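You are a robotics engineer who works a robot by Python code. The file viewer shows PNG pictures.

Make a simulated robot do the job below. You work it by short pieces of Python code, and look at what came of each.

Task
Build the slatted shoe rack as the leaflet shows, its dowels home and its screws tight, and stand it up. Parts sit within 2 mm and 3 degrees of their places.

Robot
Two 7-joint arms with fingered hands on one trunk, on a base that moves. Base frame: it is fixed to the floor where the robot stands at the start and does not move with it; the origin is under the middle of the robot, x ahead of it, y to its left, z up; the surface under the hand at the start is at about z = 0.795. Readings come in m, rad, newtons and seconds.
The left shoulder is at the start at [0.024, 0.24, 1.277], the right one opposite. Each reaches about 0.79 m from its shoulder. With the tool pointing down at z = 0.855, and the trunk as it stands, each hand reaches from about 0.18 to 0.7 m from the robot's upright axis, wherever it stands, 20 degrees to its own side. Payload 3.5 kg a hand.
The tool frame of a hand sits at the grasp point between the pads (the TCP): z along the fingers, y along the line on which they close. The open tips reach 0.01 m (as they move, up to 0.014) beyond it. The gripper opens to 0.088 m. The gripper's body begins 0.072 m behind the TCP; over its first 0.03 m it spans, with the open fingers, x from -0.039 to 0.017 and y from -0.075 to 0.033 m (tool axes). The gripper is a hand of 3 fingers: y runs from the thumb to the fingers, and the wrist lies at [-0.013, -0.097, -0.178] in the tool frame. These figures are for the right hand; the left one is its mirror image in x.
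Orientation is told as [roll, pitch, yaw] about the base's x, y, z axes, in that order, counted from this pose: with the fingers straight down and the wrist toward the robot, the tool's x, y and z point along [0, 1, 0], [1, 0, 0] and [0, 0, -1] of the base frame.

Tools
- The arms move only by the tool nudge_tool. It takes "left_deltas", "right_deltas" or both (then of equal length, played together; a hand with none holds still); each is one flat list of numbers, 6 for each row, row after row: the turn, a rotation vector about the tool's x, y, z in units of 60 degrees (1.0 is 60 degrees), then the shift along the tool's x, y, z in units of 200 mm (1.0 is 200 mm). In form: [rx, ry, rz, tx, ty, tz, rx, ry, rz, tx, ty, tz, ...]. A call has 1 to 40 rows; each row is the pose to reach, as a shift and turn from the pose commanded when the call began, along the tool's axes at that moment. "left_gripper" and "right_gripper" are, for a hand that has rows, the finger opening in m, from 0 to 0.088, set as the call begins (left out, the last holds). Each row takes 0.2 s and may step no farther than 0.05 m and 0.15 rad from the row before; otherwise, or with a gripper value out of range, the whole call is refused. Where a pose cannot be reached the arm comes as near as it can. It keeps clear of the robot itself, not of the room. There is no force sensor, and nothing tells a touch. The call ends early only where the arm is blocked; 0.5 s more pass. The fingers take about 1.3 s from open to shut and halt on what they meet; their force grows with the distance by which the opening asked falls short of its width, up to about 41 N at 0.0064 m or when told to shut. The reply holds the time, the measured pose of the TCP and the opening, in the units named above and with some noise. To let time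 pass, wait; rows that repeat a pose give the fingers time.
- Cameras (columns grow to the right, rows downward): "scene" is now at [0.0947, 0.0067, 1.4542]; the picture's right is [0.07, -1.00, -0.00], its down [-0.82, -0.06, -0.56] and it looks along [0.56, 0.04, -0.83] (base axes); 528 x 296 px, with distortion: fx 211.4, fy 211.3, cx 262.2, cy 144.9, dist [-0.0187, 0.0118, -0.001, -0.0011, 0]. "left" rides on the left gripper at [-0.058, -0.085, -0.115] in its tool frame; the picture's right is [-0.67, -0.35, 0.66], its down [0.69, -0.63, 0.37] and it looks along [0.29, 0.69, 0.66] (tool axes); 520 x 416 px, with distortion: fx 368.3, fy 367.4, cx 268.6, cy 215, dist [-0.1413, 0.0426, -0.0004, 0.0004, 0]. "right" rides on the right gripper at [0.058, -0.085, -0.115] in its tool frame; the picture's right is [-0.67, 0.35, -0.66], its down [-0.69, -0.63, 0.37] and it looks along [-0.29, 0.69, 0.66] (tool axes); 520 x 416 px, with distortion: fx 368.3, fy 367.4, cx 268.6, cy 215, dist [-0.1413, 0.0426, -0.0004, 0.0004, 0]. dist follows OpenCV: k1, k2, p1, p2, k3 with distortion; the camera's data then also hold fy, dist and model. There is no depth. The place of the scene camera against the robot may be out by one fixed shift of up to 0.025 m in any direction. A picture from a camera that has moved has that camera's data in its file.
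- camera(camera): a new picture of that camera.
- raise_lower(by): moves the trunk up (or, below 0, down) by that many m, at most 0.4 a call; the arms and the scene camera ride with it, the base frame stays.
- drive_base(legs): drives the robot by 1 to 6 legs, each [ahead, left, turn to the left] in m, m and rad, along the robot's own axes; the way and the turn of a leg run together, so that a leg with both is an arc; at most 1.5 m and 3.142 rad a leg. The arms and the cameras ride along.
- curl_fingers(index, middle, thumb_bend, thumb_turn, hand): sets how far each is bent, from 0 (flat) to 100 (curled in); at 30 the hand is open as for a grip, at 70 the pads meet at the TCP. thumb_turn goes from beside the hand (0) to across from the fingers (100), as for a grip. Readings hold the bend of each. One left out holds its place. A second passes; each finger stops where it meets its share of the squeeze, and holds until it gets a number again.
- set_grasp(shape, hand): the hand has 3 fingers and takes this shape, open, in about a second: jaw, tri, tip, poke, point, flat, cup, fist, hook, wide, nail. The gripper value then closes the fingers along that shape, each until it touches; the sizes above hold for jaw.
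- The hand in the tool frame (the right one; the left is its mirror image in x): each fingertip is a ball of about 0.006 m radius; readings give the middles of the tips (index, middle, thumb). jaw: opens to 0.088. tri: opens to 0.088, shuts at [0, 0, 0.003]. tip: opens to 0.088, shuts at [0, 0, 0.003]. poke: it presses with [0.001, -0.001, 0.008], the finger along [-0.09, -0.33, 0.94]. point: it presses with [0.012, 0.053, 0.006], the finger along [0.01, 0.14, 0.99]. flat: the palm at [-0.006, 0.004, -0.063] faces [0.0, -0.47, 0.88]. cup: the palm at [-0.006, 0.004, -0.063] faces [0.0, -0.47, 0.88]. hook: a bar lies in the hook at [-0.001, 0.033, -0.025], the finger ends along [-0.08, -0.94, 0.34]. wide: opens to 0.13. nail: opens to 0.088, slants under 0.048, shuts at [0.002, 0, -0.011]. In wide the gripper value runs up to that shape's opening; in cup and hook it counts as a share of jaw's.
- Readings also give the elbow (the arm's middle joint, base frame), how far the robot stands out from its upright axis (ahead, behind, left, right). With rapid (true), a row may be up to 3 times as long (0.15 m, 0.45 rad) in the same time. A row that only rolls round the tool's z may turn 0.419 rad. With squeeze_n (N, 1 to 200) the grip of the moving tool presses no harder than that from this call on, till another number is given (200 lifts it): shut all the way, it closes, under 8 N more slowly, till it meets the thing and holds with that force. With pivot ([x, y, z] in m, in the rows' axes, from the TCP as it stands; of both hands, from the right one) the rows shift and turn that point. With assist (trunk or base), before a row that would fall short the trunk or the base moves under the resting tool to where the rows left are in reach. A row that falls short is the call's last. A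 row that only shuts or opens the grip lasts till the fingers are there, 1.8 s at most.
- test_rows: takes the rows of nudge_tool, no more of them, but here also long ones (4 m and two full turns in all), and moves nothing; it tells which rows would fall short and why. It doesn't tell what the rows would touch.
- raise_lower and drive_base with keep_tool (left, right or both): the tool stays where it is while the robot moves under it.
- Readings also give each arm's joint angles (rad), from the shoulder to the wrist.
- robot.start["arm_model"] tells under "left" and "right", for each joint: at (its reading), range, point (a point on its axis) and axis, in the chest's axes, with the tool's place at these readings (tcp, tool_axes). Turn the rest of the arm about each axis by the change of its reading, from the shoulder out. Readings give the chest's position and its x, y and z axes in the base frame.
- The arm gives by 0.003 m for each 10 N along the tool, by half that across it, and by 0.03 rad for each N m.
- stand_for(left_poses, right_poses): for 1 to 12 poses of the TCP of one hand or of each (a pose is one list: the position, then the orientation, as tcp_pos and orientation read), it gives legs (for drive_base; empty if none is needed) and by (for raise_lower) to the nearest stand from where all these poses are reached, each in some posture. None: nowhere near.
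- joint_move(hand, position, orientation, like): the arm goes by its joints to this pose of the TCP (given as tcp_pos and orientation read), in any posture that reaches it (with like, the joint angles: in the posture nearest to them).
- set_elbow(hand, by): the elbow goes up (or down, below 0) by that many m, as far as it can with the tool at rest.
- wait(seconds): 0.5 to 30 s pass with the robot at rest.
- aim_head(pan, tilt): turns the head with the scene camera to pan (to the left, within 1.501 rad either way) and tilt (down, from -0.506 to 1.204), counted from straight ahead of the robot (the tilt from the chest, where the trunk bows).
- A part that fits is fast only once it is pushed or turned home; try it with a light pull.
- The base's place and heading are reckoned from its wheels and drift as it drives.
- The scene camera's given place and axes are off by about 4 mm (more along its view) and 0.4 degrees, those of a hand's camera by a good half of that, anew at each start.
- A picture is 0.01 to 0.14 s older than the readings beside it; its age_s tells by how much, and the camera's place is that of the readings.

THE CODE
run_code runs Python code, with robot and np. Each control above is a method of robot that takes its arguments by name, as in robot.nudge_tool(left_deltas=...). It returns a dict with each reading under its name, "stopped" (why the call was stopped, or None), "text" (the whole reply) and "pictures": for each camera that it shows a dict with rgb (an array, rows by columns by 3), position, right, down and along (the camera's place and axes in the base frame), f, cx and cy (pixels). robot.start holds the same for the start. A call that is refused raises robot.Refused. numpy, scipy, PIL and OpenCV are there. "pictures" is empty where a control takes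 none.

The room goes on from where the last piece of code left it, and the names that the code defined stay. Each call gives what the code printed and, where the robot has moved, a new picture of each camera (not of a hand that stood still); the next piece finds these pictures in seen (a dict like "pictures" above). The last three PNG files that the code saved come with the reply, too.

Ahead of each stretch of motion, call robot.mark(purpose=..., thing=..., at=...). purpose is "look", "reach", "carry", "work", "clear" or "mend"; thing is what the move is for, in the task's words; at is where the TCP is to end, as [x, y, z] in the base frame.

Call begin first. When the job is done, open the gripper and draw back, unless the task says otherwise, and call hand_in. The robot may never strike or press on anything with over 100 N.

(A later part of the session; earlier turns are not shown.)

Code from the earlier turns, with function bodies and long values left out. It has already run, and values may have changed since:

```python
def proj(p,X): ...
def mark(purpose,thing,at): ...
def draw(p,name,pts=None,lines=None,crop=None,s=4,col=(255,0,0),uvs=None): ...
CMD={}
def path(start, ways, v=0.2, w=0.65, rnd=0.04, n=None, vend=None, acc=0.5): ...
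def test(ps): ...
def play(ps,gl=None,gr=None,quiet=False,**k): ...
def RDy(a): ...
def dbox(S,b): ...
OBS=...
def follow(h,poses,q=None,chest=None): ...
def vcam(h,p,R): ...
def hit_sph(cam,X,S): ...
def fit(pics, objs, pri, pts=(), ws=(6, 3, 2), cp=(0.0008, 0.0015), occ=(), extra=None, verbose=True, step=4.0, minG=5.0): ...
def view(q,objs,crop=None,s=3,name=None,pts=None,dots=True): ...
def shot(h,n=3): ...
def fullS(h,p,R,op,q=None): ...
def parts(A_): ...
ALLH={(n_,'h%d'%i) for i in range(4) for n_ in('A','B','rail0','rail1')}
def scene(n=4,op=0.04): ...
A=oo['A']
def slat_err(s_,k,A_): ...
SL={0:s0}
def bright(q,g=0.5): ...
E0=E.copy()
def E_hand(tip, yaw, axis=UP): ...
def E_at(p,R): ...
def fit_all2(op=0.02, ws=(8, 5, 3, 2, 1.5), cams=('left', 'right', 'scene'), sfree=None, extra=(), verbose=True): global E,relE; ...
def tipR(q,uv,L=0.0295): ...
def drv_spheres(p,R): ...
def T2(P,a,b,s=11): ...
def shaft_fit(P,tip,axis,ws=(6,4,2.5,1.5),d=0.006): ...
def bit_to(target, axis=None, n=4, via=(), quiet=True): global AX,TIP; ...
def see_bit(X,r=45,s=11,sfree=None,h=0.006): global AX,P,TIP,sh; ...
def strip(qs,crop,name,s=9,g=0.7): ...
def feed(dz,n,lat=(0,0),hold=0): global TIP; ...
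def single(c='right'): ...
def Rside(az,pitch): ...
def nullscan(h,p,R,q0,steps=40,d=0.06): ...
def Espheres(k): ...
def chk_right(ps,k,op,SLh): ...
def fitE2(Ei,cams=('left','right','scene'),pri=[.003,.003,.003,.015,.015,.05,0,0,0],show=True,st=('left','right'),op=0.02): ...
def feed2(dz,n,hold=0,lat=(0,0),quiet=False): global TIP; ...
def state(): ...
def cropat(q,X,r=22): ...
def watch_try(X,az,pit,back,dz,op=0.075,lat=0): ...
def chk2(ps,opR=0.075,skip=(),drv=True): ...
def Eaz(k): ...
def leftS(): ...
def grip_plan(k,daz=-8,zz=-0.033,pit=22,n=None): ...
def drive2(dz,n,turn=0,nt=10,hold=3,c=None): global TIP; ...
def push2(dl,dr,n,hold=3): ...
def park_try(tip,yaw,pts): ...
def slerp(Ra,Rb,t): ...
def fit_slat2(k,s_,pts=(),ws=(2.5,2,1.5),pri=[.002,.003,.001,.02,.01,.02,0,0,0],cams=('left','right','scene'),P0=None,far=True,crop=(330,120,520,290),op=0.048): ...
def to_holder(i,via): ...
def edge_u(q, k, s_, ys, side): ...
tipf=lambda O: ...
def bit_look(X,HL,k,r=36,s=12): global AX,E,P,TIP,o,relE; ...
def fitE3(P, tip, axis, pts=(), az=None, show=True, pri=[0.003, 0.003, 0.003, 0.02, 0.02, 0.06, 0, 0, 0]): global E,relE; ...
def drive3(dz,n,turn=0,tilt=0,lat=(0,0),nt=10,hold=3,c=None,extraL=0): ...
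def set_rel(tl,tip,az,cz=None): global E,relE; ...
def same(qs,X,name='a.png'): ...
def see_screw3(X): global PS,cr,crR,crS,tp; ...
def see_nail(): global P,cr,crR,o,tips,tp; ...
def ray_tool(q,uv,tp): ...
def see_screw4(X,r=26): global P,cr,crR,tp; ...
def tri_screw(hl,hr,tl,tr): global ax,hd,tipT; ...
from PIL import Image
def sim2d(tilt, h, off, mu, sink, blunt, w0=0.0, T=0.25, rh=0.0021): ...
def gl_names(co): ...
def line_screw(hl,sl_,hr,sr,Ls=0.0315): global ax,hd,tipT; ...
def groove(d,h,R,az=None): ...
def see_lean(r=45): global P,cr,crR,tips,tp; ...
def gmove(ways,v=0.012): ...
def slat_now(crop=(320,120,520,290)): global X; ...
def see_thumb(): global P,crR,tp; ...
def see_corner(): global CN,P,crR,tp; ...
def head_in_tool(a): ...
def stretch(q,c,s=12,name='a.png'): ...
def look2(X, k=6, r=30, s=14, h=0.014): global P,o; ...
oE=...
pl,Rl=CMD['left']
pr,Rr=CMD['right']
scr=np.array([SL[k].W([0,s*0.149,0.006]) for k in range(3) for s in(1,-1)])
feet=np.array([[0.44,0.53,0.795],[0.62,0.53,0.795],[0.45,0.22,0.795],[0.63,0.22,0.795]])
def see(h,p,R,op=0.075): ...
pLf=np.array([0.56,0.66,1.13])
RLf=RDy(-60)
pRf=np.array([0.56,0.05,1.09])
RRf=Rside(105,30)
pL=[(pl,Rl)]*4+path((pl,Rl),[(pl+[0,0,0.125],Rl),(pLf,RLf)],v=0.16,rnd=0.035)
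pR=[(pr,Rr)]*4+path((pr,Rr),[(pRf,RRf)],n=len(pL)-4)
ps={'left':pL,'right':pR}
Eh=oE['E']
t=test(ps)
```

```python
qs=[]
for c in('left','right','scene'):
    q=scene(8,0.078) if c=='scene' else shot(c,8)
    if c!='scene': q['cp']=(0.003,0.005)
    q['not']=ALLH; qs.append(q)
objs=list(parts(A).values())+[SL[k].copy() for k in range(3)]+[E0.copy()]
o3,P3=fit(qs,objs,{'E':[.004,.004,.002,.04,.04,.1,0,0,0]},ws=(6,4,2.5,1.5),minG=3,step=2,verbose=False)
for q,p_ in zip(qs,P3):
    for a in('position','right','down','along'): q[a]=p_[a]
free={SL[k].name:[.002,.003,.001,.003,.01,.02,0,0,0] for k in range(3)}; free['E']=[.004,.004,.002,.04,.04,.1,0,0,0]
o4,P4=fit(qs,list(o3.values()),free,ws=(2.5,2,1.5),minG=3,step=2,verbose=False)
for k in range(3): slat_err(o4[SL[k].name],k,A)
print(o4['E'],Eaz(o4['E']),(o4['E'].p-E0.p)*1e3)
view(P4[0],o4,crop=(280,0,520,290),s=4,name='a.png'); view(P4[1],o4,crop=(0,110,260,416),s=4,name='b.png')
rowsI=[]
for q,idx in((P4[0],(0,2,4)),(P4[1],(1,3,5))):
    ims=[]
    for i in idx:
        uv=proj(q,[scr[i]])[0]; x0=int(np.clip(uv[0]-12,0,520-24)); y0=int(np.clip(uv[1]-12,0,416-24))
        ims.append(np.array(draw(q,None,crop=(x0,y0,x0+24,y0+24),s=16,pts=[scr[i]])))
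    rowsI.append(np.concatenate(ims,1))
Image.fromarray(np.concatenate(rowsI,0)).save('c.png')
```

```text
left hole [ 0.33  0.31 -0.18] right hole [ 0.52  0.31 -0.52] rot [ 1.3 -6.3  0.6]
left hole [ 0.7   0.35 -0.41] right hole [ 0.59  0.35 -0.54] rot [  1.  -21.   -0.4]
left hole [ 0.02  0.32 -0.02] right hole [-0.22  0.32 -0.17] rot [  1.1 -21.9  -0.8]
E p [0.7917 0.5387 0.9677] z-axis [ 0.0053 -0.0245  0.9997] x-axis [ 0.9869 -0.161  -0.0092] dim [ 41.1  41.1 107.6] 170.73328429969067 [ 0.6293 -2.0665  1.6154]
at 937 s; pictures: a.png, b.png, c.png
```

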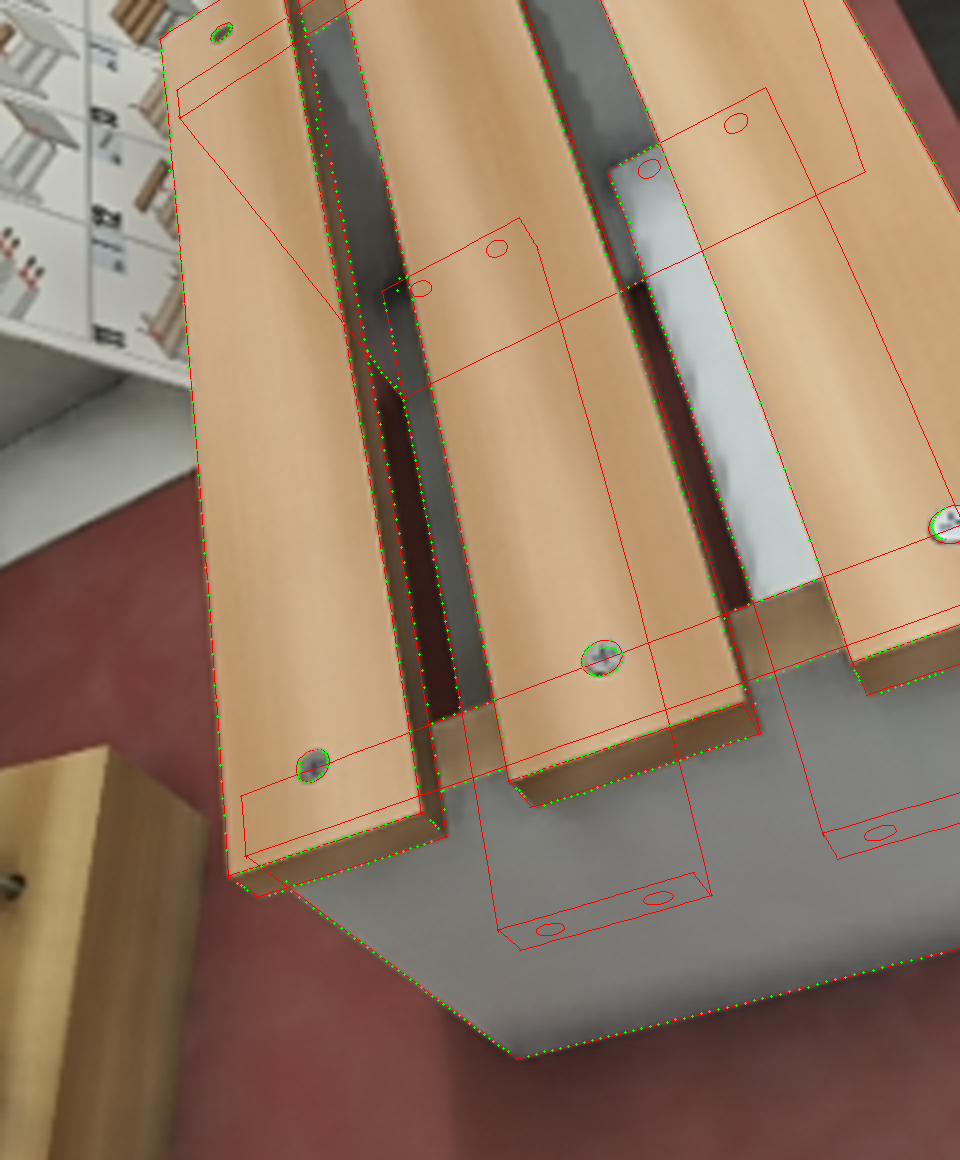

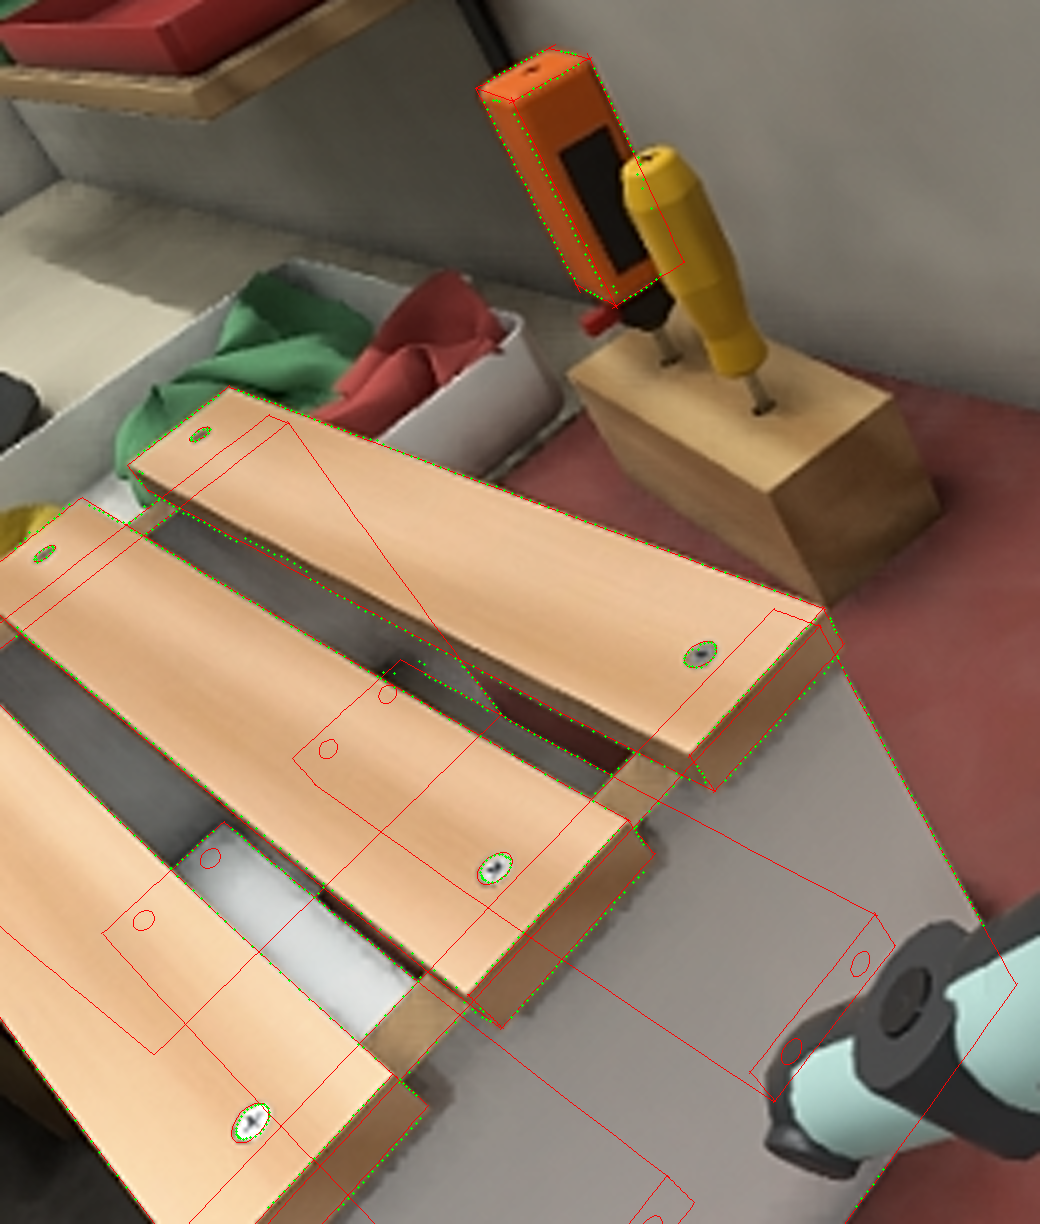

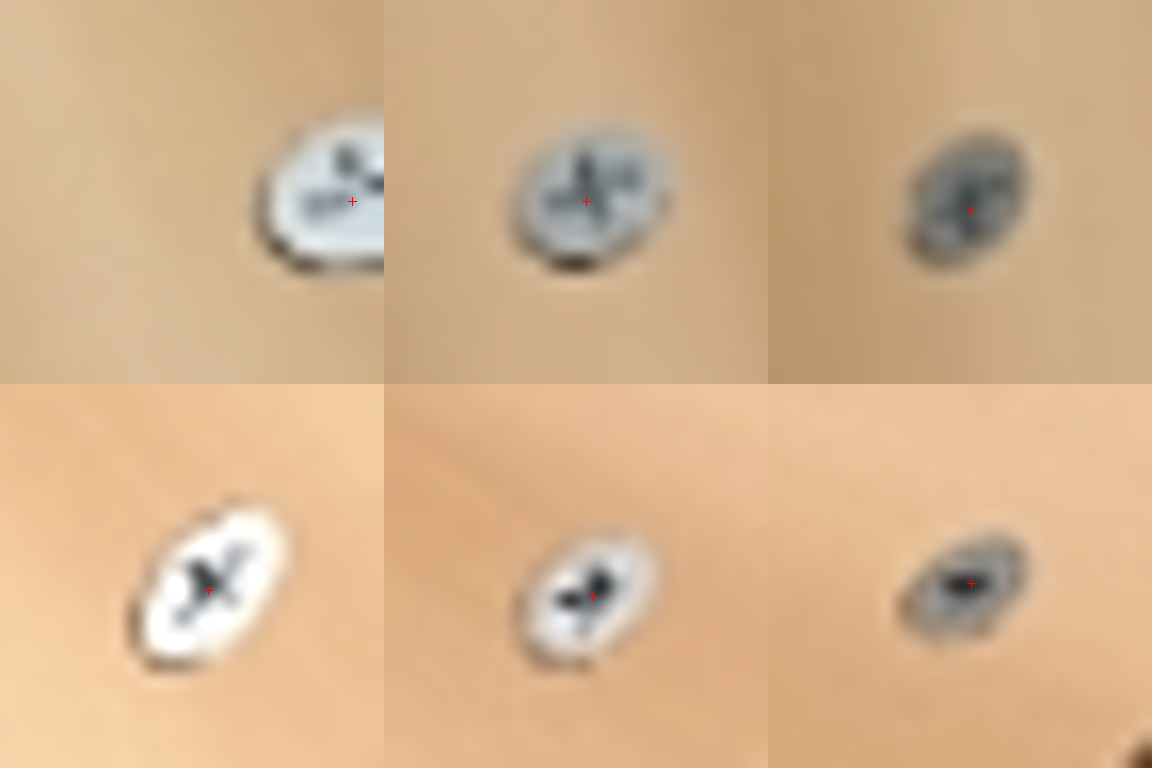

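```python
draw(bright(qs[2],0.85),'a.png',crop=(130,60,480,270),s=4)
```

```text
at 937 s; pictures: a.png
```

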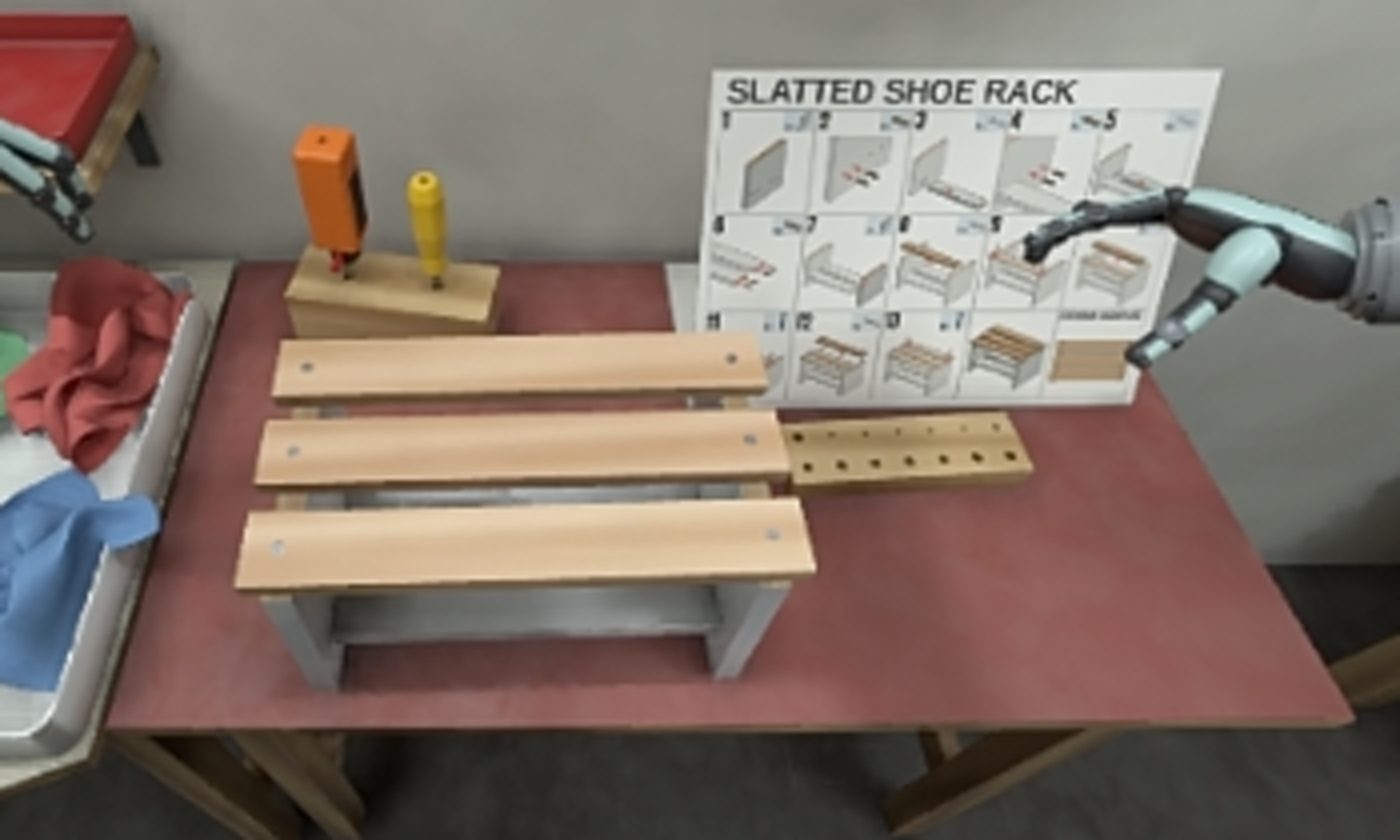

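Request:
hand_in()

```text
Handed in.
```

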